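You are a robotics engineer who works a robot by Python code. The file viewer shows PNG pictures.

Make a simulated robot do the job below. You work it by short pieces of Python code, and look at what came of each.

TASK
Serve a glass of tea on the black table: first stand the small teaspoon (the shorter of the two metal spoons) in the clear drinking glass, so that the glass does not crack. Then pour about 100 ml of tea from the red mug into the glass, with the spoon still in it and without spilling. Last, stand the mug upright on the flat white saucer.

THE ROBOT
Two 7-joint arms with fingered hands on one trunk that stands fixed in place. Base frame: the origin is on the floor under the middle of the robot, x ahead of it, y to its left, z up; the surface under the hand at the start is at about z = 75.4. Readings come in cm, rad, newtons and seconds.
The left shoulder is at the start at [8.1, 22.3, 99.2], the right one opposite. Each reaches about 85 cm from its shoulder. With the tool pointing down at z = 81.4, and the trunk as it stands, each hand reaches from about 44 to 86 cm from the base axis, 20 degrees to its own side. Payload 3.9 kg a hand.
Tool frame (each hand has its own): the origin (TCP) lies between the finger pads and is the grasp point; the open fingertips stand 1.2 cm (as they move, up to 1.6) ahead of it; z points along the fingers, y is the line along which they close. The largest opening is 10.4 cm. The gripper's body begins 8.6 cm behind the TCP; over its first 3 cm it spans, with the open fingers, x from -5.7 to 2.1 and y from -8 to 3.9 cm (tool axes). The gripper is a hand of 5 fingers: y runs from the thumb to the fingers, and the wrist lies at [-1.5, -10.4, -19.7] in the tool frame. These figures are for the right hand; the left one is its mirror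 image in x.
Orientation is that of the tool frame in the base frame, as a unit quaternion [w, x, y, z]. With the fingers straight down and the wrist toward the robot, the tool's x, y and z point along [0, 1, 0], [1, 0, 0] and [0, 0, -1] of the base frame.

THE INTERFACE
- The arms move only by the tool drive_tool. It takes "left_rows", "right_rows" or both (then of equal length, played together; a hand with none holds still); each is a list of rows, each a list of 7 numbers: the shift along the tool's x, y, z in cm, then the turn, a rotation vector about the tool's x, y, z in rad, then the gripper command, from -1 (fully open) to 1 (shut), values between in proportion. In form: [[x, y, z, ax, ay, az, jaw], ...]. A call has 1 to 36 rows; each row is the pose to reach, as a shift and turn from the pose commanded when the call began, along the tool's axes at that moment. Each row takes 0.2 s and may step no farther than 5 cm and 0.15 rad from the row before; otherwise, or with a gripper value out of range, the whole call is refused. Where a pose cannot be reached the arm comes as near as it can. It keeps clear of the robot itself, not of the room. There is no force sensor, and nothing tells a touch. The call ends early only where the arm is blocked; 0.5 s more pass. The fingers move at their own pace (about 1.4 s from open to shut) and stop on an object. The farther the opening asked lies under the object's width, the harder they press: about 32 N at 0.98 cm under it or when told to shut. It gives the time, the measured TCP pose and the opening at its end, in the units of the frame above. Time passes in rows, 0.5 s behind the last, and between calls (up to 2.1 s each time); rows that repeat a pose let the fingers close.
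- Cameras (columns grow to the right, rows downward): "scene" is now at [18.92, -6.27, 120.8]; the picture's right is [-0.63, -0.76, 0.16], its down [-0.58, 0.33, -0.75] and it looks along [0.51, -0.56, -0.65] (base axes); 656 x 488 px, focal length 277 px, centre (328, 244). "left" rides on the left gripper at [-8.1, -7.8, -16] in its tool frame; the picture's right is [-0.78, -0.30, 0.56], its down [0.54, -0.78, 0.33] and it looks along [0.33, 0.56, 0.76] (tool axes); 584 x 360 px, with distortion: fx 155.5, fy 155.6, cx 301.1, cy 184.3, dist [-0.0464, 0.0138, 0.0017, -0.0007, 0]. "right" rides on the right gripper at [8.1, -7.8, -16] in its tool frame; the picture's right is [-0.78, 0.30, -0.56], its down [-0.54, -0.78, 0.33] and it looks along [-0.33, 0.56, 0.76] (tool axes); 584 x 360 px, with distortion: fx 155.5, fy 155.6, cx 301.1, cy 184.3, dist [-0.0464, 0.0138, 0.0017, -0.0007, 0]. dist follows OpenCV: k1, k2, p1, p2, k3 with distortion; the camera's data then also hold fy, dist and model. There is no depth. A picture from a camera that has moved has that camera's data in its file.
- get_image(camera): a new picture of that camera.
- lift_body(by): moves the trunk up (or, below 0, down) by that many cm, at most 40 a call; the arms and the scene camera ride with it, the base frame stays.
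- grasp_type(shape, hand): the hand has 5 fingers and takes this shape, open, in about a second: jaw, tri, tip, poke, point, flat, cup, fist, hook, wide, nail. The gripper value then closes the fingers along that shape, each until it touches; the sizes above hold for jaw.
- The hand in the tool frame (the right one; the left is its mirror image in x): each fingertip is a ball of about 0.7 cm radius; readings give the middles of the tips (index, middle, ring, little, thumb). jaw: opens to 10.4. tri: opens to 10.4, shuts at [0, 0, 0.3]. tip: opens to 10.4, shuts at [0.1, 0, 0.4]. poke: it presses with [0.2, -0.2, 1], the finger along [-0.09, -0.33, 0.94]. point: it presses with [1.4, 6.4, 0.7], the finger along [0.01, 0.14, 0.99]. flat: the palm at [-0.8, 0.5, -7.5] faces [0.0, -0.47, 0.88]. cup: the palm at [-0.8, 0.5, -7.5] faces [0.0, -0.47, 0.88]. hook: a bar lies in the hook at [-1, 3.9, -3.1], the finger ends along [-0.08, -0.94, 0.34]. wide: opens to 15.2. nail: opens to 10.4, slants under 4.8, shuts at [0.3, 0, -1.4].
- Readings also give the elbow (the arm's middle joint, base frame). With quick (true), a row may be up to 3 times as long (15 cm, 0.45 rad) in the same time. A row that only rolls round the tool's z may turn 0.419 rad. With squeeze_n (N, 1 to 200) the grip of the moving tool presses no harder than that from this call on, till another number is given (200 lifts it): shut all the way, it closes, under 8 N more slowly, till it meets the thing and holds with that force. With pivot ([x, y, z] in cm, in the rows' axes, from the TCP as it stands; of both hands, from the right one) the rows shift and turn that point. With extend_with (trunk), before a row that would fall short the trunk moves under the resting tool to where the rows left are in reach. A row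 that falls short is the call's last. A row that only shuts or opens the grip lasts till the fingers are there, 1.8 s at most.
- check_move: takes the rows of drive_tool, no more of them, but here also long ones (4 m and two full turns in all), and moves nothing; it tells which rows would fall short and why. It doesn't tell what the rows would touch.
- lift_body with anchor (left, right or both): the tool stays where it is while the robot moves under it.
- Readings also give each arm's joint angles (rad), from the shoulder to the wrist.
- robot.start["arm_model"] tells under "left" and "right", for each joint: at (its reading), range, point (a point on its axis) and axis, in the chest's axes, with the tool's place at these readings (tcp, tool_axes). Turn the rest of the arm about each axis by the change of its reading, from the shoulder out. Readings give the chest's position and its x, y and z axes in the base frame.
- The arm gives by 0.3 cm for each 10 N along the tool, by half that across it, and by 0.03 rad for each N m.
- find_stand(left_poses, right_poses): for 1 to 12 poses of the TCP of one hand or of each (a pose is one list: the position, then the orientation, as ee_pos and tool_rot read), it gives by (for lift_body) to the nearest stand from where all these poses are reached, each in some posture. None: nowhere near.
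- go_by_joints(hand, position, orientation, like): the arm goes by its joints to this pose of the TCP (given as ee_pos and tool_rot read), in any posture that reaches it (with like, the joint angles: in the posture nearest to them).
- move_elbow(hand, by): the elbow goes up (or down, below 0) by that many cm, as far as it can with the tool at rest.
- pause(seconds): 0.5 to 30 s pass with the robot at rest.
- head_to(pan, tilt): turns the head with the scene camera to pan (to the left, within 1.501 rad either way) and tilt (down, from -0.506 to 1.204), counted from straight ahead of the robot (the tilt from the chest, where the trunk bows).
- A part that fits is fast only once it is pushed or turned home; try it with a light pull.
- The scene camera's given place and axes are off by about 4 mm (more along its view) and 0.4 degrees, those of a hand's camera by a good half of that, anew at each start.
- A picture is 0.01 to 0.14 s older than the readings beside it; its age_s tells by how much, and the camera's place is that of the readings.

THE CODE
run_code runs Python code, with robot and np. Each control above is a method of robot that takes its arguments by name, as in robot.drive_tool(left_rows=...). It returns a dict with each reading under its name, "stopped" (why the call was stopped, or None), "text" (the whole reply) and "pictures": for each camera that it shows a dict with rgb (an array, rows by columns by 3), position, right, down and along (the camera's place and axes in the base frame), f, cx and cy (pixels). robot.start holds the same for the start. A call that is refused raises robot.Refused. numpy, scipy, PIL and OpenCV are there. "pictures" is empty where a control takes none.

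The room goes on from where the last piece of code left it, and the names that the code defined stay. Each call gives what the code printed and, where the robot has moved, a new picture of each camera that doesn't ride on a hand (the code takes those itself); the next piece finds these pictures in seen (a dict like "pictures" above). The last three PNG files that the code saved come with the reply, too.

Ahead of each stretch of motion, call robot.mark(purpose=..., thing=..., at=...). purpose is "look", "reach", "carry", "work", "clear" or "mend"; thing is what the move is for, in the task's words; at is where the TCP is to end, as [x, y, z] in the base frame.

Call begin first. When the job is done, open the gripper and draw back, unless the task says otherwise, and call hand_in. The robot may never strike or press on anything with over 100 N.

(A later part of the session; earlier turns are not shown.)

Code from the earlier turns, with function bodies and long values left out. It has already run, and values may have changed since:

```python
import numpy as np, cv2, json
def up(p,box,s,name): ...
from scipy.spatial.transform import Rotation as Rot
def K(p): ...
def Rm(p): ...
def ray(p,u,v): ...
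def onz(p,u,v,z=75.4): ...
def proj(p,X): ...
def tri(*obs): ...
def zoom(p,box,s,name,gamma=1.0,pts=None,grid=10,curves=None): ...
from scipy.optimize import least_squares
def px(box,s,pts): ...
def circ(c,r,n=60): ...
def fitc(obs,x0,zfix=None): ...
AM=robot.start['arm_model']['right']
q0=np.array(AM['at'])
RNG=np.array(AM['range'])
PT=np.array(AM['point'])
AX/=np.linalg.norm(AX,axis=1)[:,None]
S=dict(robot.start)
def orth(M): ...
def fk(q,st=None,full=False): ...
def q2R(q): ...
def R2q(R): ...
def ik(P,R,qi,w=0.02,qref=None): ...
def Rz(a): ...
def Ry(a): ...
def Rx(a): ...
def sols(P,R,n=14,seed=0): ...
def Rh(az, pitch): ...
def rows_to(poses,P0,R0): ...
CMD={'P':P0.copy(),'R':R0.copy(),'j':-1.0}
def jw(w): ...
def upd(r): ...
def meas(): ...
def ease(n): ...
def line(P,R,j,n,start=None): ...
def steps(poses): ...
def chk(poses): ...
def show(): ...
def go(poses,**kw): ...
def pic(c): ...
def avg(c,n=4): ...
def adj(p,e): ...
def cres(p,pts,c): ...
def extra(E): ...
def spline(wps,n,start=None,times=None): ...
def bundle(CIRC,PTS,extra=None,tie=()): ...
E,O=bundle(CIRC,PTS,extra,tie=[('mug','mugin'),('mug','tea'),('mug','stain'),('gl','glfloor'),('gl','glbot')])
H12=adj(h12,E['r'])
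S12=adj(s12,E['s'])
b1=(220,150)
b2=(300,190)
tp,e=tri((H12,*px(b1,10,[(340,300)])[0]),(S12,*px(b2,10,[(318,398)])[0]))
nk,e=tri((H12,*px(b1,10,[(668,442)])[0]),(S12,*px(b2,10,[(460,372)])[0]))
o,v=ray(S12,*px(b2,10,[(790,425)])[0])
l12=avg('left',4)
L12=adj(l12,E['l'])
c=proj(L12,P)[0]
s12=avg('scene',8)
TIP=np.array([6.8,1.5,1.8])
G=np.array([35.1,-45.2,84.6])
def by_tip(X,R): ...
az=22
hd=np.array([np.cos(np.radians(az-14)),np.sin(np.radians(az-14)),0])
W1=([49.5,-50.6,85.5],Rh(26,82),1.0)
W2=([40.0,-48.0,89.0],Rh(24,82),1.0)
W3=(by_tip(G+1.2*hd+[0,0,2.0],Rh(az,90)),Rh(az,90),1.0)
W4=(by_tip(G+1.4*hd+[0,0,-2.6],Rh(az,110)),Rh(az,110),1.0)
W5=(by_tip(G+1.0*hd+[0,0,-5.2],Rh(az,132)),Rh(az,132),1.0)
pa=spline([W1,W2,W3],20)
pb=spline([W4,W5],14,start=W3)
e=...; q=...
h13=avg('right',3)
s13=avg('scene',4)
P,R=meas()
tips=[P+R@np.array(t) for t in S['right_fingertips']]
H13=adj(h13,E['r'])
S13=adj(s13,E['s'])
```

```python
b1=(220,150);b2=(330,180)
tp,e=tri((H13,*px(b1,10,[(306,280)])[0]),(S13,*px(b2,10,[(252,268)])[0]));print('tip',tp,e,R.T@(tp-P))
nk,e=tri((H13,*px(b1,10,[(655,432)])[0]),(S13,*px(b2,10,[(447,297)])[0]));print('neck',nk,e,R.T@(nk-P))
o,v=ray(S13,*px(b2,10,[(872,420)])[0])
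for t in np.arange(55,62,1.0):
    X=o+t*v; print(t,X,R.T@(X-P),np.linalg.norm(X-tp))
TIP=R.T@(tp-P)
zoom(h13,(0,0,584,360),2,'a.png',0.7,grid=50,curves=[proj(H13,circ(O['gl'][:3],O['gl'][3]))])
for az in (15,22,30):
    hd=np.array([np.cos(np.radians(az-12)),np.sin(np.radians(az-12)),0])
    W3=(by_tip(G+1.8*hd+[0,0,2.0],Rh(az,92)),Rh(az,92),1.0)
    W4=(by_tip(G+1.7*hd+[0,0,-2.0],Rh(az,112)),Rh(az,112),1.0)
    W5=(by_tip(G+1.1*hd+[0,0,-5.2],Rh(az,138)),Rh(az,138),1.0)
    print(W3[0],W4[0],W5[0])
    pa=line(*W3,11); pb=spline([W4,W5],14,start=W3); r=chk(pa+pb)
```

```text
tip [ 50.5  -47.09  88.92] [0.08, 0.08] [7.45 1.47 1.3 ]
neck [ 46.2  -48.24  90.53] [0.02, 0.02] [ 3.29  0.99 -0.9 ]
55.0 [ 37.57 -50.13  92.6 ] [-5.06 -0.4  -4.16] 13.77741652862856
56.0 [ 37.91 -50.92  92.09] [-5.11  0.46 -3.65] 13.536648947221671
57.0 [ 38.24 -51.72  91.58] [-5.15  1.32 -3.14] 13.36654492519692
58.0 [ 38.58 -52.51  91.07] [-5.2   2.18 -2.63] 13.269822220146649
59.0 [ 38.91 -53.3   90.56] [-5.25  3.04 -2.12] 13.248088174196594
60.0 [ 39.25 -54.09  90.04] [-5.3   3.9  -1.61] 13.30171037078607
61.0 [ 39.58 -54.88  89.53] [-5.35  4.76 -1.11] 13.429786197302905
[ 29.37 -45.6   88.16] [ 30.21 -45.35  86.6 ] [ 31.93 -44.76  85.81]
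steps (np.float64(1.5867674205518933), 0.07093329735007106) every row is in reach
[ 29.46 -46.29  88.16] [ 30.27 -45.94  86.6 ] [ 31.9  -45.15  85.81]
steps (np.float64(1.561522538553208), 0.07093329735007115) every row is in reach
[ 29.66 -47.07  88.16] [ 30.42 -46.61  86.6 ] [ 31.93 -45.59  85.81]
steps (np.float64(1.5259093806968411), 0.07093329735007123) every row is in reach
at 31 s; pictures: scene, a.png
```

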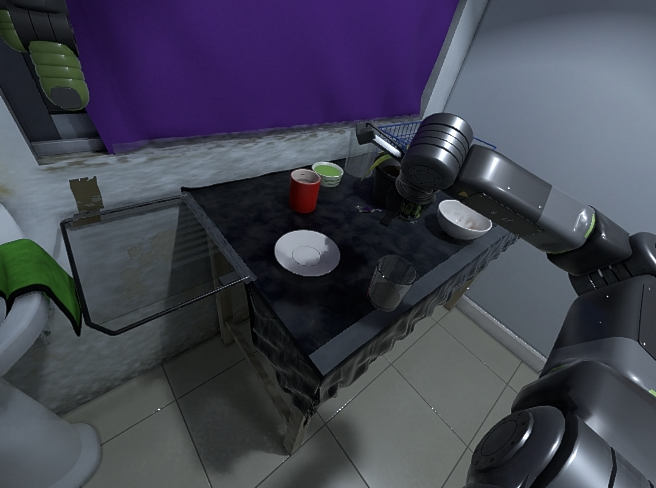

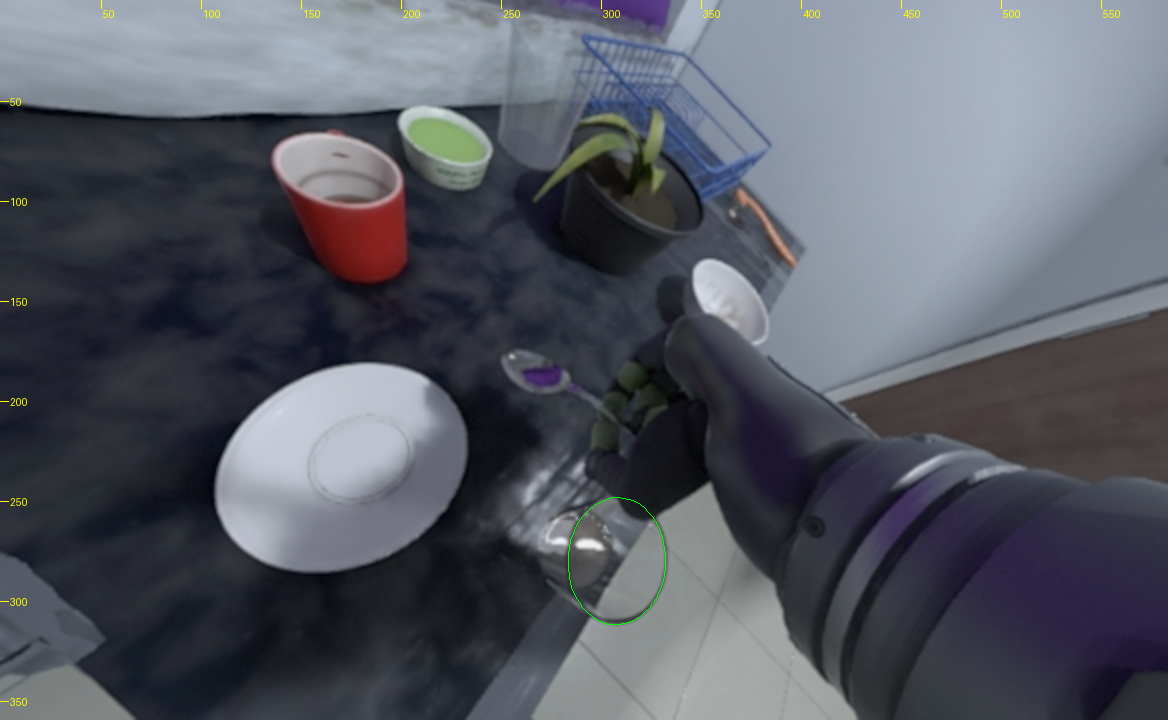

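```python
az=18; hd=np.array([np.cos(np.radians(az-11)),np.sin(np.radians(az-11)),0])
W2=(by_tip(G+5.0*hd+[0,0,2.8],Rh(az,85)),Rh(az,85),1.0)
W3=(by_tip(G+2.0*hd+[0,0,1.5],Rh(az,92)),Rh(az,92),1.0)
W4=(by_tip(G+1.9*hd+[0,0,-1.3],Rh(az,104)),Rh(az,104),1.0)
path=spline([W2,W3,W4],19,times=[0,8,13,19])
for P_,R_,_ in path[::2]: print(P_,P_+R_@TIP)
r=chk(path)
if 'every row' in r['text']:
    r=go(path)
    h14=avg('right',3); h14['cam']='r'; s14=avg('scene',4); s14['cam']='s'
    P,R=meas(); tips=[P+R@np.array(t) for t in S['right_fingertips']]
    H14=adj(h14,E['r']);S14=adj(s14,E['s'])
    zoom(h14,(200,120,340,260),8,'a.png',0.6,pts=proj(H14,P+R@TIP),curves=[proj(H14,circ(O['gl'][:3],O['gl'][3]))])
    zoom(s14,(360,220,470,320),10,'c.png',0.6,pts=proj(S14,P+R@TIP))
```

```text
[ 41.99 -48.23  88.92] [ 49.58 -46.94  88.66]
[ 39.42 -47.3   88.7 ] [ 47.03 -46.13  88.42]
[ 36.54 -46.35  88.45] [ 44.17 -45.3   88.08]
[ 33.85 -45.67  88.2 ] [ 41.48 -44.71  87.68]
[ 31.75 -45.54  87.97] [ 39.36 -44.62  87.23]
[ 30.03 -45.76  87.8 ] [ 37.58 -44.86  86.6 ]
[ 29.59 -45.84  87.56] [ 37.05 -44.97  85.84]
[ 29.63 -45.83  87.16] [ 36.96 -44.99  84.93]
[ 29.76 -45.78  86.73] [ 36.94 -44.99  84.02]
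[ 29.95 -45.7   86.36] [ 36.99 -44.97  83.3 ]
steps (np.float64(1.5253497273472885), 0.03579265615360572) every row is in reach
t 36.3 stopped None P [ 29.91 -45.56  86.45] errP [-0.04  0.14  0.09] errR [ 0.09 -0.25  0.32] open 0.0
 tips [[0.48, 0.39, -1.38], [-0.83, -0.43, -5.41], [-2.54, -0.64, -6.1], [-3.69, -0.75, -6.6], [0.13, -0.79, -1.65]]
 q [0.483, 2.171, -0.229, 2.436, -1.677, 1.606, -1.23] elbow [5.68, -49.44, 117.2] chest [4.41, -0.2, 100.02]
at 36 s; pictures: scene, a.png, c.png
```

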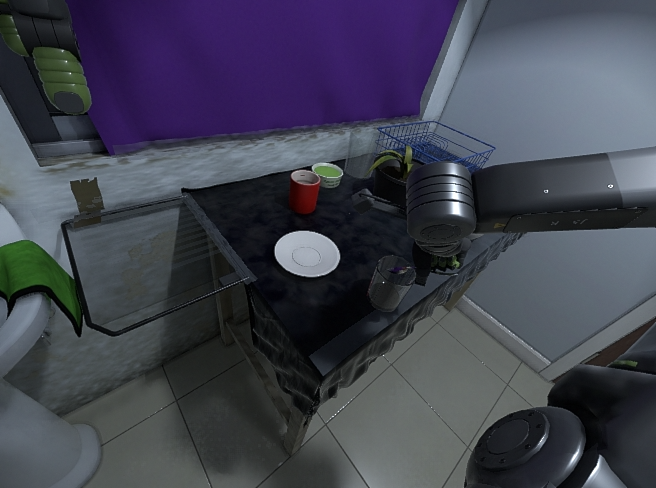

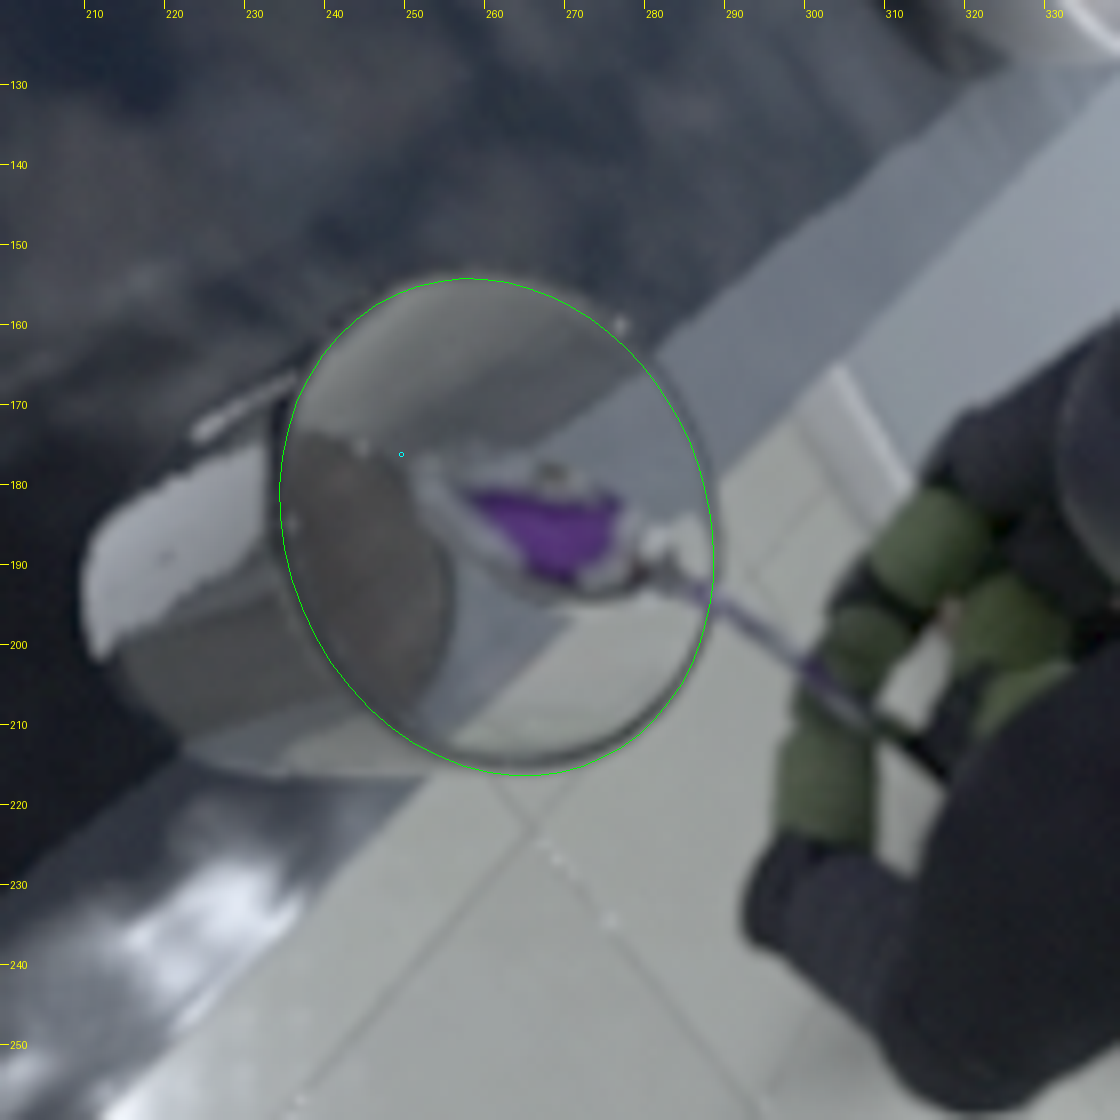

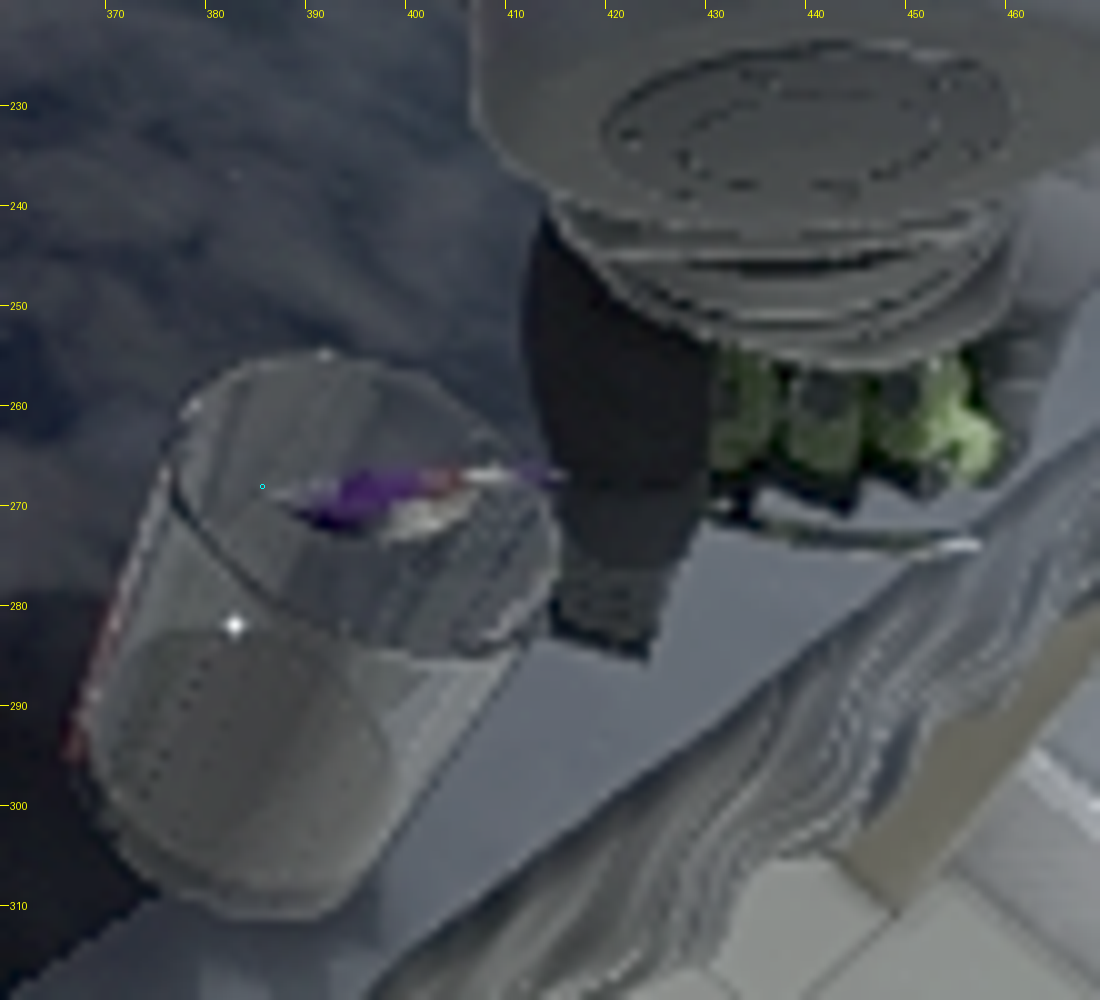

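```python
W4=([30.9,-45.35,85.7],Rh(19,120),1.0)
W5=([32.4,-45.0,85.4],Rh(21,138),1.0)
path=spline([W4,W5],11)
for P_,R_,_ in path[::2]: print(P_,P_+R_@TIP,P_+R_@np.array([0.35,0,-1.5]))
r=chk(path)
if 'every row' in r['text']:
    r=go(path)
    h15=avg('right',3); h15['cam']='r'; s15=avg('scene',4); s15['cam']='s'
    P,R=meas(); tips=[P+R@np.array(t) for t in S['right_fingertips']]
    H15=adj(h15,E['r']);S15=adj(s15,E['s'])
    zoom(h15,(200,120,350,260),8,'a.png',0.6,pts=proj(H15,P+R@TIP),curves=[proj(H15,circ(O['gl'][:3],O['gl'][3]))])
    zoom(s15,(350,220,460,320),10,'c.png',0.6,pts=proj(S15,P+R@TIP))
```

```text
[ 30.05 -45.66  86.26] [ 36.98 -44.95  82.97] [ 30.76 -45.43  87.61]
[ 30.36 -45.53  85.99] [ 36.94 -44.89  82.03] [ 31.19 -45.25  87.25]
[ 30.82 -45.37  85.73] [ 36.88 -44.86  80.99] [ 31.8  -45.04  86.87]
[ 31.39 -45.22  85.55] [ 36.8  -44.86  80.07] [ 32.5  -44.82  86.55]
[ 31.97 -45.09  85.44] [ 36.73 -44.89  79.38] [ 33.17 -44.64  86.29]
[ 32.4 -45.   85.4] [ 36.68 -44.93  78.99] [ 33.66 -44.52  86.14]
steps (np.float64(0.3136641753880916), 0.06701538773416868) every row is in reach
t 39.0 stopped None P [ 32.26 -44.82  85.48] errP [-0.14  0.18  0.08] errR [ 0.19 -0.31  0.26] open 0.0
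 tips [[0.54, 0.38, -1.45], [-0.79, -0.21, -5.88], [-2.46, -0.47, -6.55], [-3.7, -0.51, -6.98], [0.26, -0.78, -1.48]]
 q [-0.271, 2.431, 0.188, 2.142, -1.48, 1.761, -1.412] elbow [21.97, -43.41, 119.87] chest [4.45, -0.2, 100.08]
at 39 s; pictures: scene, a.png, c.png
```

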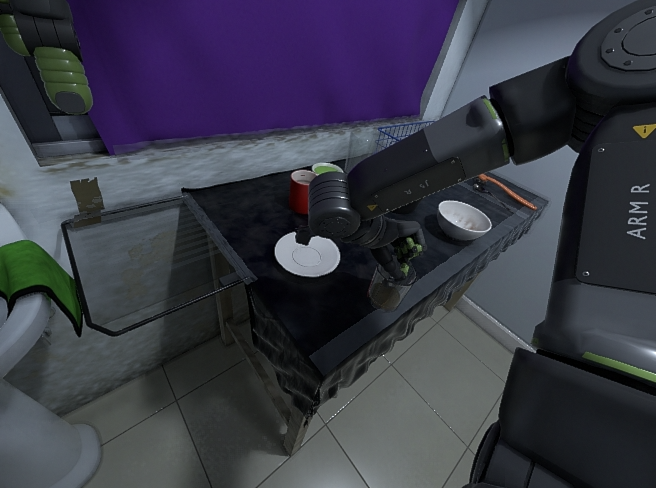

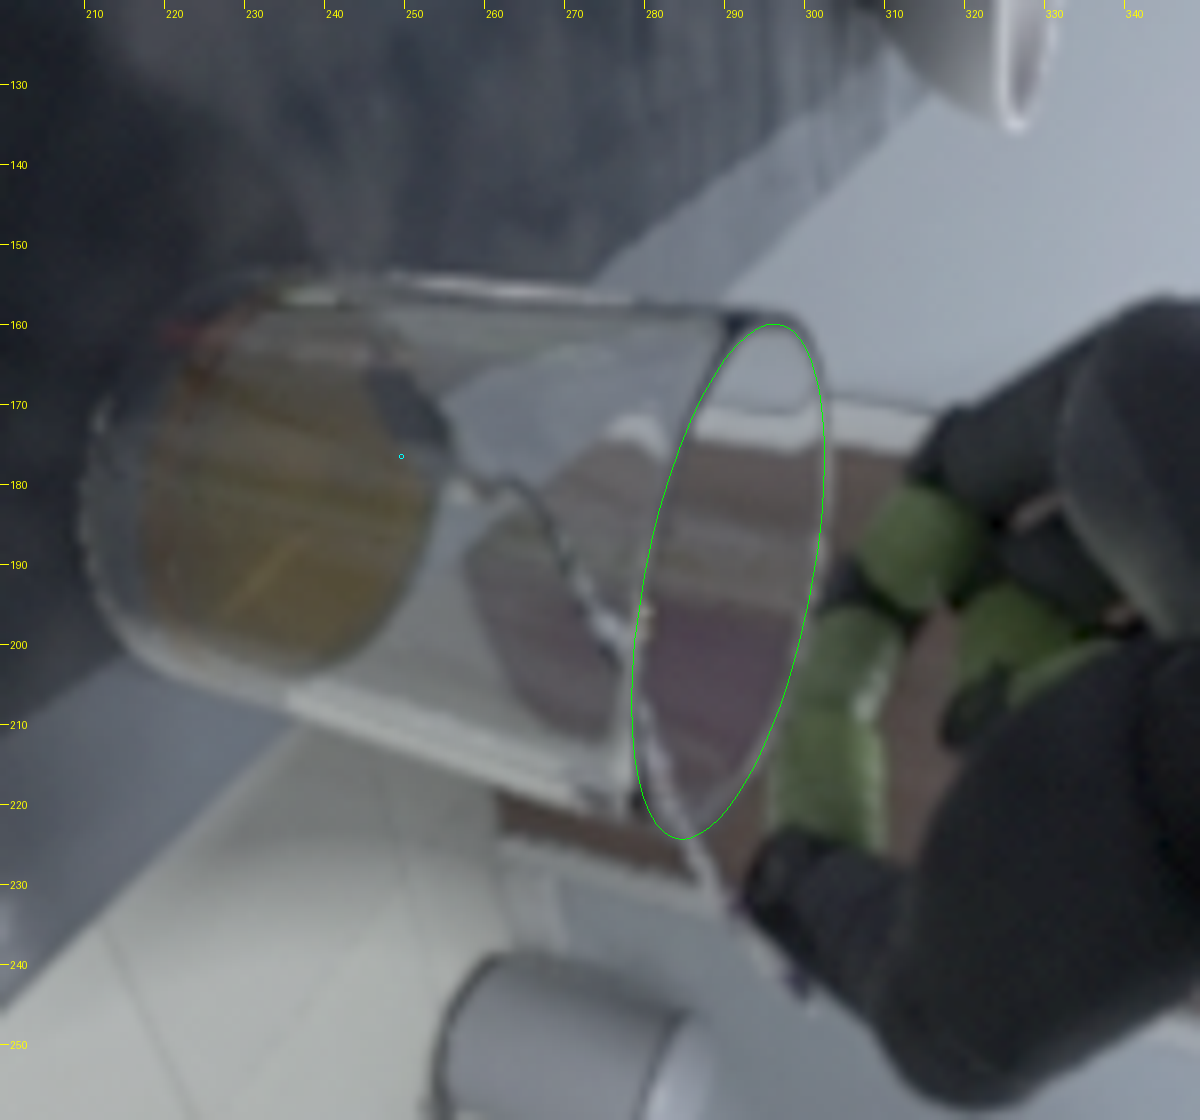

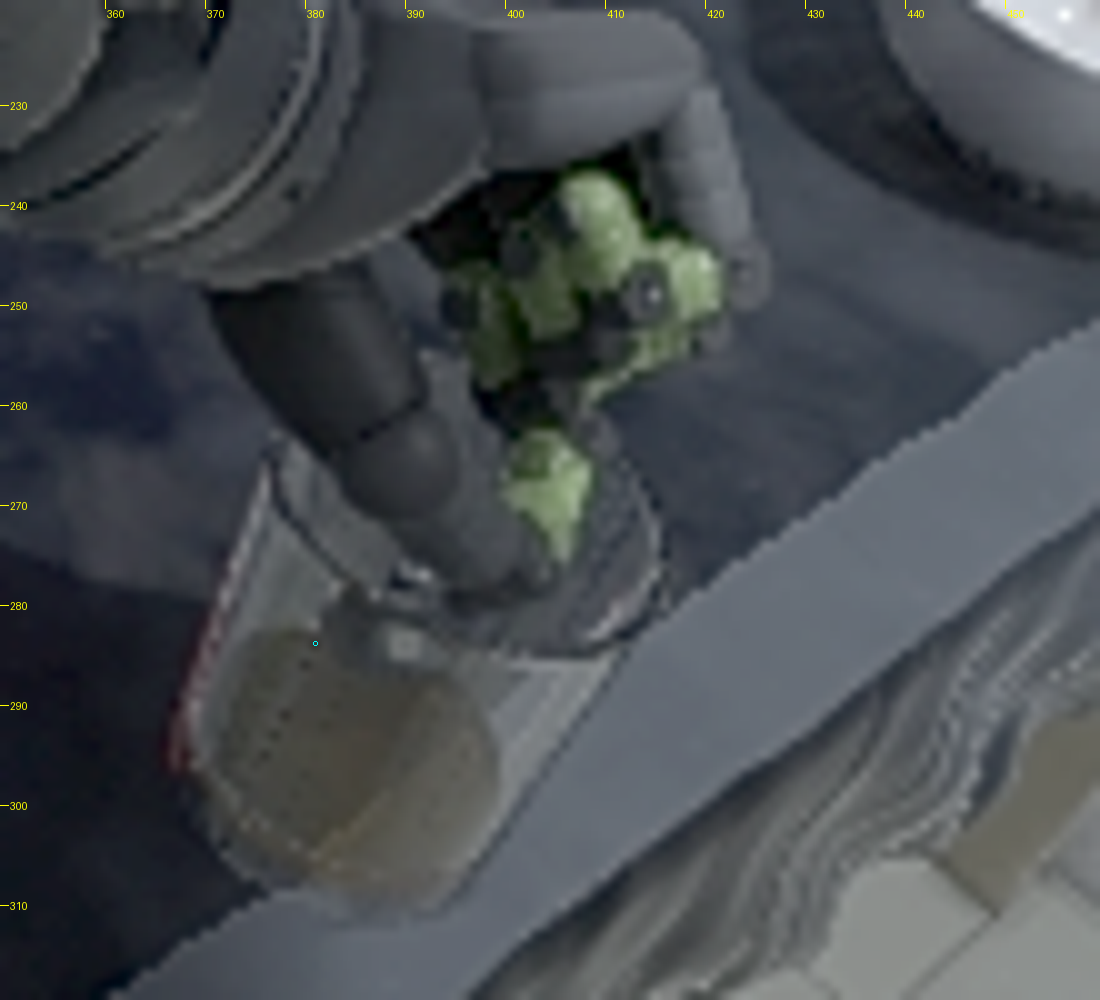

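```python
h15=avg('right',8); h15['cam']='r'; s15=avg('scene',8); s15['cam']='s'; l15=avg('left',4); l15['cam']='l'
H15=adj(h15,E['r']);S15=adj(s15,E['s']);L15=adj(l15,E['l'])
zoom(h15,(230,150,330,260),10,'a.png',0.6)
zoom(s15,(360,250,425,315),16,'b.png',0.55)
zoom(l15,(490,140,584,240),10,'c.png',0.6)
for nm,uv in dict(end=(300.5,244),mid=(286,226),rim=(278,202),neck=(262,180),tip=(243,159)).items():
    o,v=ray(H15,*uv); print(nm,[ (o+t*v).round(1).tolist() for t in (14,16,18,20,22,24)])
print(H15['position'],np.array(tips))
```

```text
end [[34.8, -38.7, 87.8], [33.2, -39.8, 87.4], [31.6, -41.0, 87.0], [30.0, -42.1, 86.7], [28.4, -43.2, 86.3], [26.8, -44.3, 85.9]]
mid [[35.8, -39.3, 86.3], [34.4, -40.6, 85.7], [32.9, -41.8, 85.1], [31.4, -43.0, 84.5], [30.0, -44.2, 83.8], [28.5, -45.4, 83.2]]
rim [[37.4, -40.4, 85.1], [36.1, -41.8, 84.4], [34.9, -43.1, 83.6], [33.7, -44.5, 82.8], [32.4, -45.9, 82.1], [31.2, -47.2, 81.3]]
neck [[39.1, -40.8, 83.6], [38.1, -42.2, 82.6], [37.1, -43.6, 81.6], [36.2, -45.1, 80.6], [35.2, -46.5, 79.6], [34.2, -47.9, 78.6]]
tip [[40.9, -40.7, 82.1], [40.2, -42.1, 80.8], [39.5, -43.6, 79.6], [38.7, -45.0, 78.4], [38.0, -46.4, 77.2], [37.3, -47.8, 76.0]]
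[ 46.09 -30.83  90.51] [[ 33.74 -44.65  86.06]
 [ 35.74 -43.25  90.03]
 [ 35.06 -43.23  91.71]
 [ 34.56 -43.39  92.92]
 [ 33.16 -43.63  86.29]]
at 39 s; pictures: a.png, b.png, c.png
```

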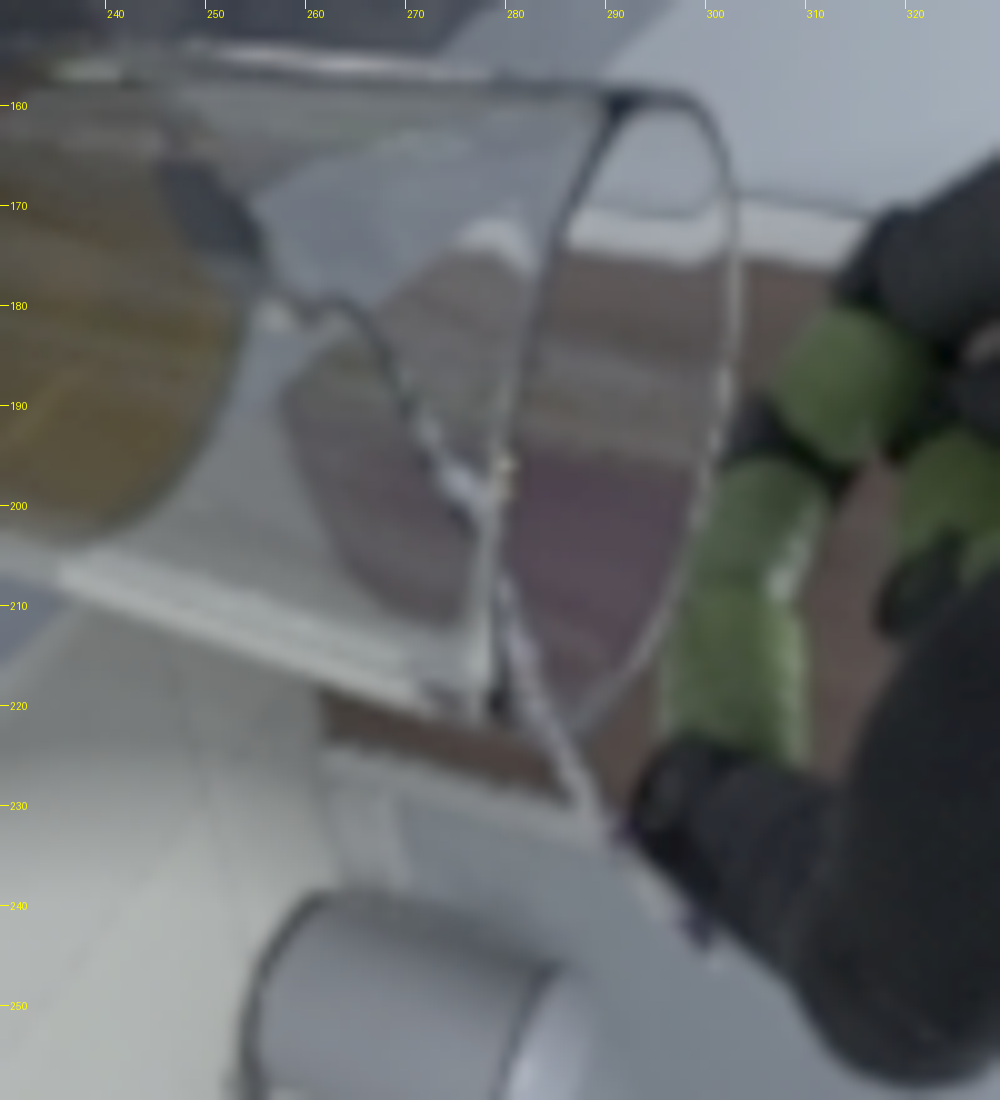

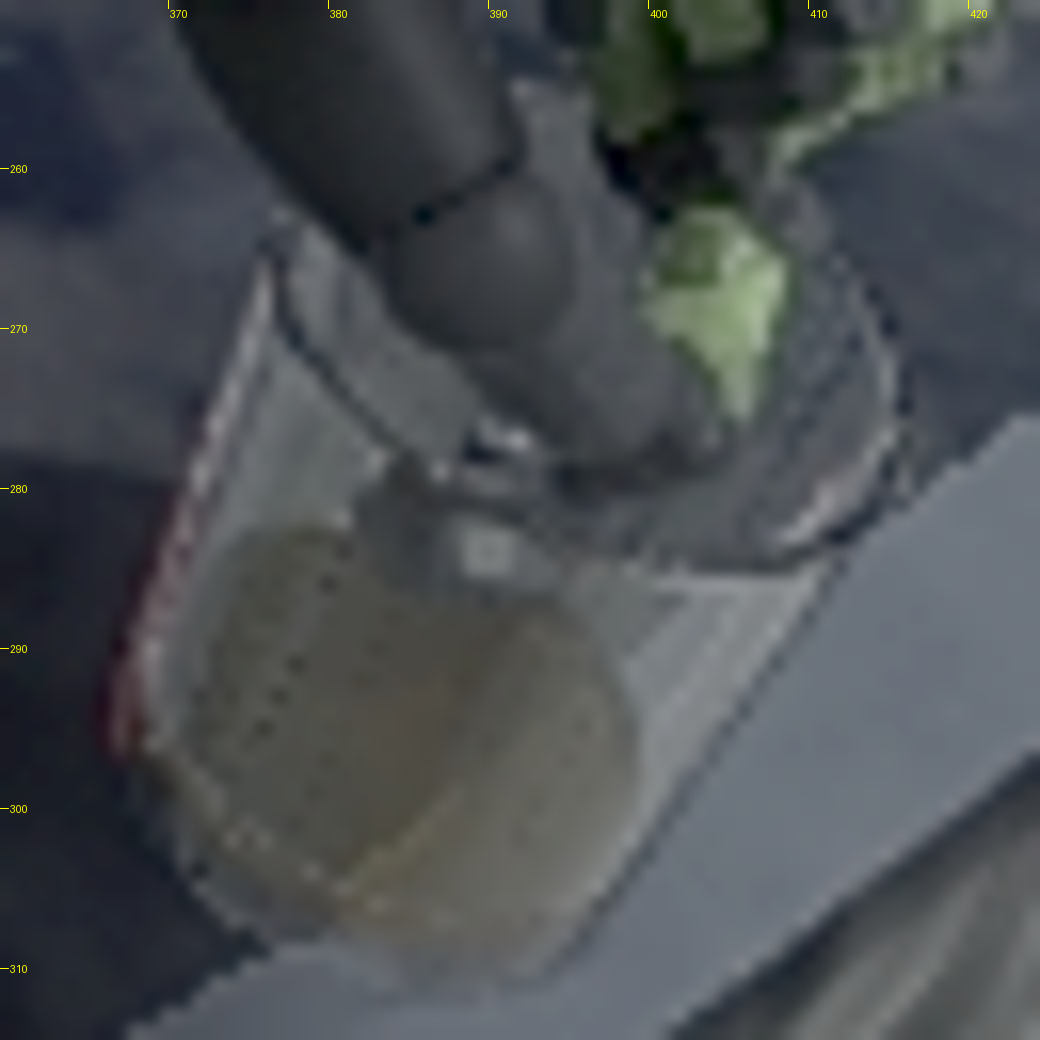

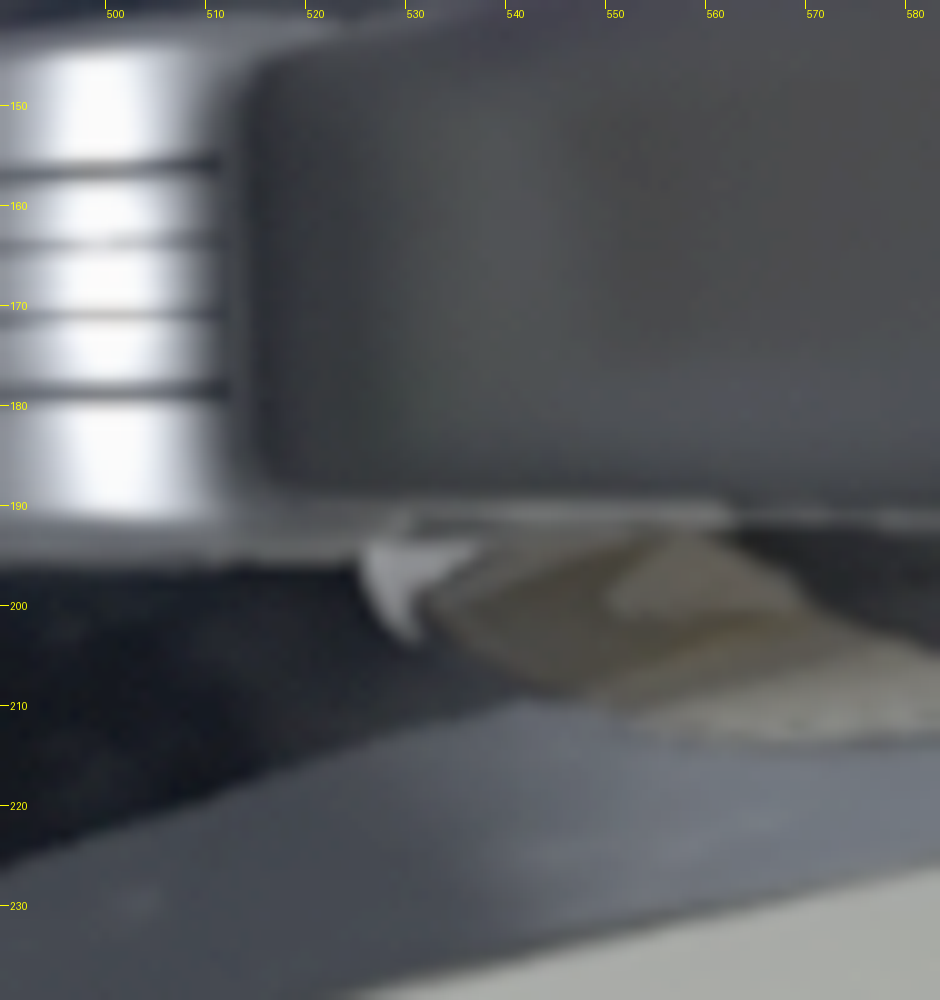

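```python
MUG=np.array([71.0,-49.7,75.4]); MH=9.65; MR=4.05
def dirv(a): return np.array([np.cos(np.radians(a)),np.sin(np.radians(a)),0])
def tiltR(pa,th): return Rot.from_rotvec(np.cross([0,0,1],dirv(pa))*np.radians(th)).as_matrix()
def plan(azg,pitch,rel,pa):
    Rg=Rh(azg,pitch); Pg=MUG+0.5*dirv(azg)+[0,0,6.3]
    lip=MUG+MR*dirv(azg+rel)+[0,0,MH]; lt=Rg.T@(lip-Pg)
    Ru=Rz(pa-azg-rel)@Rg
    out=[([35,-46.5,92],Rh(21,128),1),([48,-49,96],Rh(azg,75),-1),(Pg-9*Rg[:,2],Rg,-1),(Pg,Rg,-1),(Pg+[-2,0,10],Rg,1)]
    for th,back,h in((0,4.0,9.0),(45,2.2,3.5),(80,1.0,2.0)):
        R_=tiltR(pa,th)@Ru; out.append((G-back*dirv(pa)+[0,0,h]-R_@lt,R_,1))
    return out
for azg,pitch,rel,pa in((12,35,45,110),(12,35,45,125),(12,35,45,140)):
    W=plan(azg,pitch,rel,pa); print(azg,pitch,rel,pa); r=chk(W)
    q=np.array(S['right_joint angles']); prev=(CMD['P'],CMD['R'],1)
    for w in W:
        for P_,R_,_ in line(*w,5,start=prev): q,e=ik(np.array(P_),R_,q)
        prev=(np.array(w[0],float),w[1],w[2]); pts=fk(q,full=True)[2]; print('  ',np.array(w[0],float),q,round(e,3),'elb',pts[3],'wr',pts[5])
```

```text
12 35 45 110
steps (np.float64(31.57490874191625), 0.9373145872244335) every row is in reach
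   [ 35.  -46.5  92. ] [-0.03  2.38  0.17  2.05 -1.49  1.78 -1.58] 0.0 elb [ 16.84 -44.71 121.5 ] wr [ 41.48 -32.83 108.48]
   [ 48. -49.  96.] [ 0.2   2.08  0.2   1.93 -1.73  1.44 -1.21] 0.0 elb [ 10.97 -50.6  115.49] wr [ 39.4  -40.15 114.66]
   [ 64.28 -51.13  86.86] [-0.48  1.95  0.43  1.75 -2.6   0.81 -0.32] 0.0 elb [ 18.21 -52.35 107.64] wr [ 45.45 -44.46  96.94]
   [ 71.49 -49.6   81.7 ] [-0.84  2.2   0.56  1.46 -2.64  0.7  -0.09] 0.0 elb [ 26.95 -48.03 106.99] wr [ 52.66 -42.93  91.78]
   [ 69.49 -49.6   91.7 ] [-0.52  2.16  0.47  1.58 -2.38  0.75 -0.38] 0.0 elb [ 22.62 -49.03 111.51] wr [ 50.66 -42.93 101.78]
   [ 38.06 -52.31  90.25] [-0.26  0.94  1.22  1.76 -1.32  1.38 -2.66] 0.0 elb [  0.1  -49.92  83.46] wr [ 21.4  -63.32 100.33]
   [ 37.89 -51.83  88.34] [-0.81  0.84  1.39  2.16 -1.57  0.74 -2.99] 0.248 elb [ -9.47 -47.97  88.98] wr [ 18.45 -53.9   99.14]
   [ 37.12 -49.72  89.66] [-1.06  0.72  1.36  2.39 -2.14  0.25 -2.99] 0.0 elb [-14.29 -45.34  92.93] wr [ 15.75 -47.79  95.99]
12 35 45 125
steps (np.float64(29.769259571703632), 1.1868238913561444) every row is in reach
   [ 35.  -46.5  92. ] [-0.03  2.38  0.17  2.05 -1.49  1.78 -1.58] 0.0 elb [ 16.84 -44.71 121.5 ] wr [ 41.48 -32.83 108.48]
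   [ 48. -49.  96.] [ 0.2   2.08  0.2   1.93 -1.73  1.44 -1.21] 0.0 elb [ 10.97 -50.6  115.49] wr [ 39.4  -40.15 114.66]
   [ 64.28 -51.13  86.86] [-0.48  1.95  0.43  1.75 -2.6   0.81 -0.32] 0.0 elb [ 18.21 -52.35 107.64] wr [ 45.45 -44.46  96.94]
   [ 71.49 -49.6   81.7 ] [-0.84  2.2   0.56  1.46 -2.64  0.7  -0.09] 0.0 elb [ 26.95 -48.03 106.99] wr [ 52.66 -42.93  91.78]
   [ 69.49 -49.6   91.7 ] [-0.52  2.16  0.47  1.58 -2.38  0.75 -0.38] 0.0 elb [ 22.62 -49.03 111.51] wr [ 50.66 -42.93 101.78]
   [ 39.8  -51.3   90.25] [-0.12  1.08  1.03  1.56 -1.16  1.49 -2.88] 0.0 elb [  4.1  -51.98  85.84] wr [ 26.56 -66.25 100.33]
   [ 39.51 -50.88  88.34] [-0.63  0.93  1.32  2.11 -1.57  0.93 -2.99] 1.25 elb [ -5.42 -49.65  87.25] wr [ 21.35 -54.36 100.64]
   [ 38.22 -49.04  89.66] [-1.14  0.77  1.33  2.35 -2.17  0.07 -2.99] 0.956 elb [-13.47 -46.53  94.83] wr [ 16.76 -48.54  94.59]
12 35 45 140
steps (np.float64(28.304548729990945), 1.4486232791552938) every row is in reach
   [ 35.  -46.5  92. ] [-0.03  2.38  0.17  2.05 -1.49  1.78 -1.58] 0.0 elb [ 16.84 -44.71 121.5 ] wr [ 41.48 -32.83 108.48]
   [ 48. -49.  96.] [ 0.2   2.08  0.2   1.93 -1.73  1.44 -1.21] 0.0 elb [ 10.97 -50.6  115.49] wr [ 39.4  -40.15 114.66]
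   [ 64.28 -51.13  86.86] [-0.48  1.95  0.43  1.75 -2.6   0.81 -0.32] 0.0 elb [ 18.21 -52.35 107.64] wr [ 45.45 -44.46  96.94]
   [ 71.49 -49.6   81.7 ] [-0.84  2.2   0.56  1.46 -2.64  0.7  -0.09] 0.0 elb [ 26.95 -48.03 106.99] wr [ 52.66 -42.93  91.78]
   [ 69.49 -49.6   91.7 ] [-0.52  2.16  0.47  1.58 -2.38  0.75 -0.38] 0.0 elb [ 22.62 -49.03 111.51] wr [ 50.66 -42.93 101.78]
   [ 41.22 -49.88  90.25] [ 0.41  1.06  0.69  1.36 -1.25  1.8  -2.99] 0.0 elb [ 12.06 -51.48  84.72] wr [ 32.3  -67.74 100.33]
   [ 40.83 -49.55  88.34] [-0.27  0.97  1.14  2.03 -1.57  1.22 -2.99] 2.213 elb [  0.43 -50.36  84.1 ] wr [ 24.32 -55.22 102.09]
   [ 39.11 -48.11  89.66] [-1.14  0.88  1.21  2.07 -2.85 -0.54 -2.33] 1.304 elb [-10.86 -48.66  95.07] wr [ 18.34 -55.3   90.46]
at 39 s; pictures: scene
```

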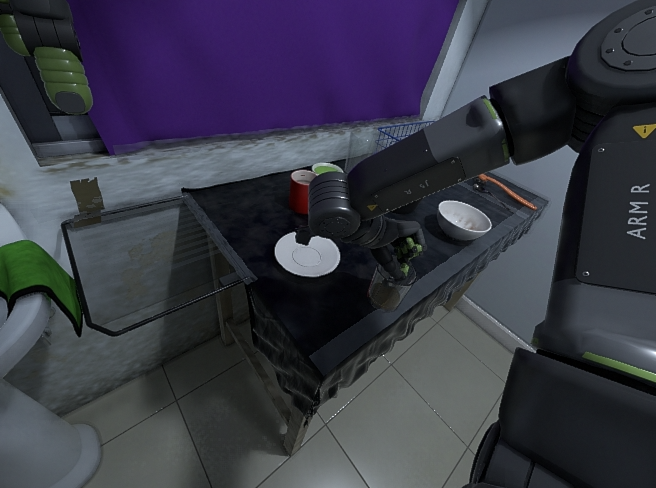

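```python
def swiv(q):
    pts=fk(q,full=True)[2]; s=pts[1];e=pts[3];w=pts[5]; n=(w-s)/np.linalg.norm(w-s)
    dn=np.array([0,0,-1.]); dn=dn-n*(dn@n); dn/=np.linalg.norm(dn); out=np.cross(dn,n)
    return np.degrees(np.arctan2((e-s)@out,(e-s)@dn))
def iks(P,R,sw,qi):
    def res(q):
        p,r=fk(q); return np.r_[(p-P)/10,Rot.from_matrix(r@R.T).as_rotvec(),np.radians(swiv(q)-sw),1e-4*(q-qi)]
    s=least_squares(res,qi,method='lm'); return s.x
def marg(q): return np.minimum(q-RNG[:,0],RNG[:,1]-q).min()
def sweep(W,sws,q):
    for sw in sws:
        print(' swivel',sw); qq=iks(np.array(W[0][0],float),W[0][1],sw,q); prev=W[0]
        for w in W:
            for P_,R_,_ in line(*w,4,start=(np.array(prev[0],float),prev[1],1)): qq=iks(np.array(P_),R_,sw,qq)
            prev=w; print('    ',qq,'m %.2f'%marg(qq),fk(qq,full=True)[2][3])
qg=np.array([-0.84,2.2,0.56,1.46,-2.64,0.7,-0.09]); print(swiv(qg),swiv(np.array(S['right_joint angles'])))
for pa in (100,125):
    print('pour',pa); W=plan(12,35,45,pa)[3:]; sweep(W,(60,90,120,140),qg)
```

```text
127.32203740975385 139.59902433668236
pour 100
 swivel 60
     [-2.13  2.21  2.59  1.46 -2.86  1.03 -1.07] m -0.98 [ 23.43 -47.97  85.58]
     [-1.94  2.11  2.56  1.58 -2.7   1.21 -1.14] m -0.79 [ 23.55 -49.83  90.14]
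     [-3.81  2.24  4.54  1.91 -1.26  1.08 -2.56] m -2.66 [ -6.52 -49.22  87.58]
     [-3.81  2.39  4.5   2.25 -1.8   0.84 -2.81] m -2.66 [ -9.58 -46.07  85.2 ]
     [-3.79  2.53  4.38  2.51 -2.34  0.66 -2.96] m -2.64 [-11.58 -42.65  82.69]
 swivel 90
     [-1.59  2.02  1.72  1.46 -2.72  0.9  -0.65] m -0.44 [ 23.64 -50.95  95.23]
     [-1.21  1.94  1.51  1.58 -2.5   1.01 -0.78] m -0.06 [ 21.8  -52.1  100.56]
     [-1.35  0.93  1.62  1.91 -0.79  0.7  -2.85] m -0.20 [ -9.78 -49.71  99.81]
     [-1.31  0.81  1.55  2.25 -1.76  0.36 -2.64] m -0.16 [-13.06 -47.27  98.93]
     [-1.24  0.74  1.4   2.51 -3.05  0.41 -2.03] m -0.18 [-14.66 -45.73  97.12]
 swivel 120
     [-0.93  2.14  0.73  1.46 -2.64  0.74 -0.21] m 0.22 [ 26.06 -49.19 104.88]
     [-0.53  2.14  0.51  1.58 -2.38  0.76 -0.4 ] m 0.43 [ 22.51 -49.33 110.98]
     [ 1.14  2.27 -1.33  1.91 -3.05 -0.54 -0.43] m -0.19 [ -6.71 -48.53 112.02]
     [ 1.19  2.37 -1.39  2.25 -1.24 -0.13 -2.96] m 0.04 [ -9.48 -46.4  112.66]
     [ 1.24  2.38 -1.5   2.51 -0.73 -0.59 -4.12] m -1.12 [-10.33 -46.36 111.55]
 swivel 140
     [-0.75  2.33  0.32  1.46 -2.65  0.62  0.13] m 0.21 [ 28.6  -45.57 110.01]
     [-0.41  2.36  0.16  1.58 -2.38  0.58 -0.1 ] m 0.20 [ 24.27 -45.01 116.53]
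     [ 0.74  2.35 -1.26  1.91 -5.6   0.65  2.23] m -2.74 [ -1.48 -46.93 118.54]
     [ 0.79  2.44 -1.3   2.25 -4.53  0.45  0.47] m -1.67 [ -3.57 -44.76 119.97]
     [ 0.81  2.42 -1.36  2.51 -4.07  0.85 -0.63] m -1.20 [ -3.85 -45.28 119.23]
pour 125
 swivel 60
     [-2.13  2.21  2.59  1.46 -2.86  1.03 -1.07] m -0.98 [ 23.43 -47.97  85.58]
     [-1.94  2.11  2.56  1.58 -2.7   1.21 -1.14] m -0.79 [ 23.55 -49.83  90.14]
     [-3.56  1.99  4.27  1.56 -1.    1.35 -2.96] m -2.40 [  1.62 -52.92  89.46]
     [-3.72  2.21  4.41  1.94 -1.22  0.96 -3.45] m -2.57 [ -4.75 -49.66  86.54]
     [-3.77  2.43  4.41  2.21 -1.28  0.65 -3.95] m -2.62 [ -9.62 -45.17  83.81]
 swivel 90
     [-1.59  2.02  1.72  1.46 -2.72  0.9  -0.65] m -0.44 [ 23.64 -50.95  95.23]
     [-1.21  1.94  1.51  1.58 -2.5   1.01 -0.78] m -0.06 [ 21.8  -52.1  100.56]
     [-1.37  1.22  1.64  1.56 -0.54  1.09 -3.25] m -0.24 [ -1.03 -53.75  99.79]
     [-1.31  1.    1.55  1.94 -0.68  0.59 -3.82] m -0.82 [ -7.83 -50.9   98.95]
     [-1.24  0.82  1.43  2.21 -0.4   0.27 -4.69] m -1.69 [-12.73 -47.47  97.33]
 swivel 120
     [-0.93  2.14  0.73  1.46 -2.64  0.74 -0.21] m 0.22 [ 26.06 -49.19 104.88]
     [-0.53  2.14  0.51  1.58 -2.38  0.76 -0.4 ] m 0.43 [ 22.51 -49.33 110.98]
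     [ 0.88  2.03 -1.07  1.56 -6.24  0.99  2.61] m -3.38 [  1.42 -52.45 110.11]
     [ 1.1   2.2  -1.29  1.94 -5.94  0.51  1.61] m -3.08 [ -4.67 -49.89 111.34]
     [ 1.23  2.31 -1.49  2.21 -5.19  0.47  0.25] m -2.33 [ -8.86 -47.75 110.85]
 swivel 140
     [-0.75  2.33  0.32  1.46 -2.65  0.62  0.13] m 0.21 [ 28.6  -45.57 110.01]
     [-0.41  2.36  0.16  1.58 -2.38  0.58 -0.1 ] m 0.20 [ 24.27 -45.01 116.53]
     [ 0.48  2.15 -0.97  1.56 -2.71 -1.06 -0.82] m 0.16 [  5.63 -50.56 115.59]
     [ 0.68  2.29 -1.18  1.94 -2.26 -0.69 -1.97] m 0.27 [  0.56 -48.08 117.93]
     [ 0.8   2.36 -1.35  2.21 -1.77 -0.78 -3.07] m -0.07 [ -2.84 -46.75 118.03]
at 39 s; pictures: none, as the robot has not moved
```

```python
import time
def rod(a,t):
    Kx=np.array([[0,-a[2],a[1]],[a[2],0,-a[0]],[-a[1],a[0],0]]); return np.eye(3)+np.sin(t)*Kx+(1-np.cos(t))*Kx@Kx
CH=orth(S['chest axes']).T; ch=np.array(S['chest position']); TA=orth(AM['tool_axes']).T; TC=np.array(AM['tcp'])
def fkj(q):
    R=CH.copy();t=ch.copy();pts=[];ax=[]
    for i in range(7):
        pts.append(R@PT[i]+t); ax.append(R@AX[i]); Ri=rod(AX[i],q[i]-q0[i]); t=R@(PT[i]-Ri@PT[i])+t; R=R@Ri
    P=R@TC+t; pts=np.array(pts);ax=np.array(ax)
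    return P,R@TA,pts,np.r_[np.cross(ax,P-pts).T/20,ax.T]
def lg(M):
    v=np.array([M[2,1]-M[1,2],M[0,2]-M[2,0],M[1,0]-M[0,1]])/2; s=np.linalg.norm(v); return v*(np.arctan2(s,(np.trace(M)-1)/2)/s if s>1e-9 else 1)
def stepik(q,P,R,it=3,lam=0.02,k=0.05):
    for i in range(it):
        p,r,pts,J=fkj(q); e=np.r_[(P-p)/20,lg(R@r.T)]
        lo=q-RNG[:,0];hi=RNG[:,1]-q
        g=np.maximum(0,0.5-lo)**2*4-np.maximum(0,0.5-hi)**2*4
        Jp=J.T@np.linalg.inv(J@J.T+lam**2*np.eye(6))
        dq=Jp@e+(np.eye(7)-Jp@J)@(k*g*6); q=q+np.clip(dq,-.25,.25)
    p,r,pts,J=fkj(q); return q,np.linalg.norm(np.r_[(P-p)/20,lg(R@r.T)]),pts
def simulate(W,q,n=10,log=False):
    prev=W[0]; M=9;J6=9;DQ=0
    for w in W[1:]:
        for P_,R_,_ in line(*w,n,start=(np.array(prev[0],float),prev[1],1)):
            q2,e,pts=stepik(q,np.array(P_),R_); DQ=max(DQ,np.abs(q2-q).max()); q=q2; M=min(M,marg(q)); J6=min(J6,abs(q[5]))
        prev=w
        if log: print('   ',q,'m %.2f'%marg(q),'elb',pts[3],'wr',pts[5])
    return M,J6,DQ,q
t0=time.time(); res=[]
for pitch in (20,30,40):
  for rel in (15,30,45):
    for pa in (85,100,115,130,145):
        azg=12 if rel>35 else 5
        W=plan(azg,pitch,rel,pa)[3:]
        q=iks(W[0][0],W[0][1],122,qg)
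        M,J6,DQ,q=simulate(W,q,12); res.append((M,J6,DQ,pitch,rel,pa,q))
print(time.time()-t0)
for r_ in sorted(res,key=lambda x:-x[0])[:25]: print('m %.2f j6 %.2f dq %.2f'%r_[:3],*r_[3:])
```

```text
9.777727603912354
m 0.15 j6 0.05 dq 0.54 30 30 130 [ 0.89  2.35 -1.19  2.09 -2.49 -0.55 -2.38]
m 0.15 j6 0.26 dq 0.67 30 30 145 [ 0.62  2.31 -1.07  1.91 -2.5  -0.89 -2.44]
m 0.09 j6 0.27 dq 0.72 30 15 130 [ 0.61  2.47 -0.98  2.08 -2.58 -0.54 -2.26]
m 0.07 j6 0.27 dq 0.63 30 45 145 [ 0.79  2.2  -1.24  1.9  -2.38 -0.98 -2.51]
m 0.06 j6 0.42 dq 0.40 30 45 100 [-0.95  0.68  1.34  2.46 -2.34  0.42 -2.76]
m 0.05 j6 0.74 dq 0.55 30 15 85 [-0.8   1.03  1.54  2.46 -2.1   1.34 -2.78]
m -0.01 j6 0.83 dq 0.35 40 30 100 [-0.93  0.83  1.44  2.52 -2.34  0.83 -2.84]
m -0.03 j6 0.00 dq 0.52 30 15 145 [ 0.46  2.44 -0.93  1.93 -2.6  -0.82 -2.37]
m -0.03 j6 0.87 dq 0.35 40 15 85 [-0.8   1.08  1.46  2.54 -2.31  1.44 -2.73]
m -0.04 j6 0.65 dq 0.31 40 45 100 [-0.74  0.65  1.21  2.55 -2.63  0.65 -2.73]
m -0.05 j6 0.80 dq 0.44 30 30 85 [-0.78  0.84  1.41  2.56 -2.36  1.09 -2.67]
m -0.10 j6 0.40 dq 0.58 20 15 85 [-0.76  0.99  1.55  2.37 -1.9   1.29 -2.86]
m -0.10 j6 0.50 dq 0.60 20 30 85 [-0.83  0.79  1.49  2.47 -2.09  0.94 -2.77]
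m -0.10 j6 0.72 dq 0.36 30 45 85 [-0.56  0.6   1.17  2.62 -2.64  0.9  -2.68]
m -0.11 j6 0.73 dq 0.50 30 30 100 [-0.99  0.82  1.52  2.42 -2.    0.73 -3.  ]
m -0.13 j6 0.87 dq 0.30 40 30 85 [-0.71  0.9   1.28  2.64 -2.62  1.26 -2.61]
m -0.16 j6 0.79 dq 0.41 40 15 100 [-0.94  1.    1.58  2.46 -2.09  1.12 -3.02]
m -0.17 j6 0.73 dq 0.27 40 45 85 [-0.33  0.56  0.98  2.68 -2.88  1.12 -2.8 ]
m -0.19 j6 0.66 dq 0.63 30 15 100 [-0.9   0.99  1.6   2.35 -1.85  1.11 -3.12]
m -0.23 j6 0.35 dq 0.75 20 15 100 [-0.61  1.    1.45  2.23 -1.7   1.28 -3.22]
m -0.23 j6 0.48 dq 0.31 20 45 85 [-0.78  0.61  1.3   2.53 -2.4   0.65 -2.64]
m -0.23 j6 0.16 dq 0.35 40 45 115 [-1.16  0.74  1.37  2.39 -2.39  0.16 -2.79]
m -0.25 j6 0.39 dq 0.58 20 30 100 [-0.82  0.82  1.48  2.31 -1.68  0.84 -3.23]
m -0.27 j6 0.30 dq 0.43 20 45 100 [-1.05  0.7   1.4   2.35 -1.7   0.3  -3.23]
m -0.39 j6 0.47 dq 0.40 40 30 115 [-1.17  0.83  1.55  2.38 -1.87  0.47 -3.28]
at 39 s; pictures: none, as the robot has not moved
```

```python
P_=CMD['P']
path=spline([(P_+[1.2,-1.0,4.0],Rh(21,137),1.0),([41,-48,95.5],Rh(18,108),0.2),([52,-50.5,95],Rh(12,68),-1.0)],19,times=[0,5,11.5,19])
r=chk(path)
if 'every row' in r['text']:
    robot.mark(purpose='clear',thing='small teaspoon',at=[52,-50.5,95])
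    r=go(path,squeeze_n=200)
    h16=avg('right',3); h16['cam']='r'; s16=avg('scene',6); s16['cam']='s'
    H16=adj(h16,E['r']);S16=adj(s16,E['s'])
    zoom(h16,(0,0,584,360),2,'a.png',0.7,grid=50,curves=[proj(H16,circ(O[n][:3],O[n][3])) for n in('mug',)])
    zoom(s16,(355,245,430,320),14,'c.png',0.6,curves=[proj(S16,circ(O['gl'][:3],O['gl'][3]))])
```

```text
steps (np.float64(2.205249576830479), 0.1260103602310365) every row is in reach
t 43.6 stopped None P [ 51.76 -50.38  95.24] errP [-0.24  0.12  0.24] errR [-0.    0.22 -0.07] open 9.39
 tips [[0.0, 5.65, 0.3], [-0.87, -0.28, -4.68], [-2.53, -0.64, -5.54], [-3.76, -0.85, -6.21], [0.02, -5.71, 0.39]]
 q [0.11, 2.056, 0.23, 1.869, -1.817, 1.318, -1.155] elbow [12.17, -51.39, 114.43] chest [4.32, -0.28, 100.28]
at 44 s; pictures: scene, a.png, c.png
```

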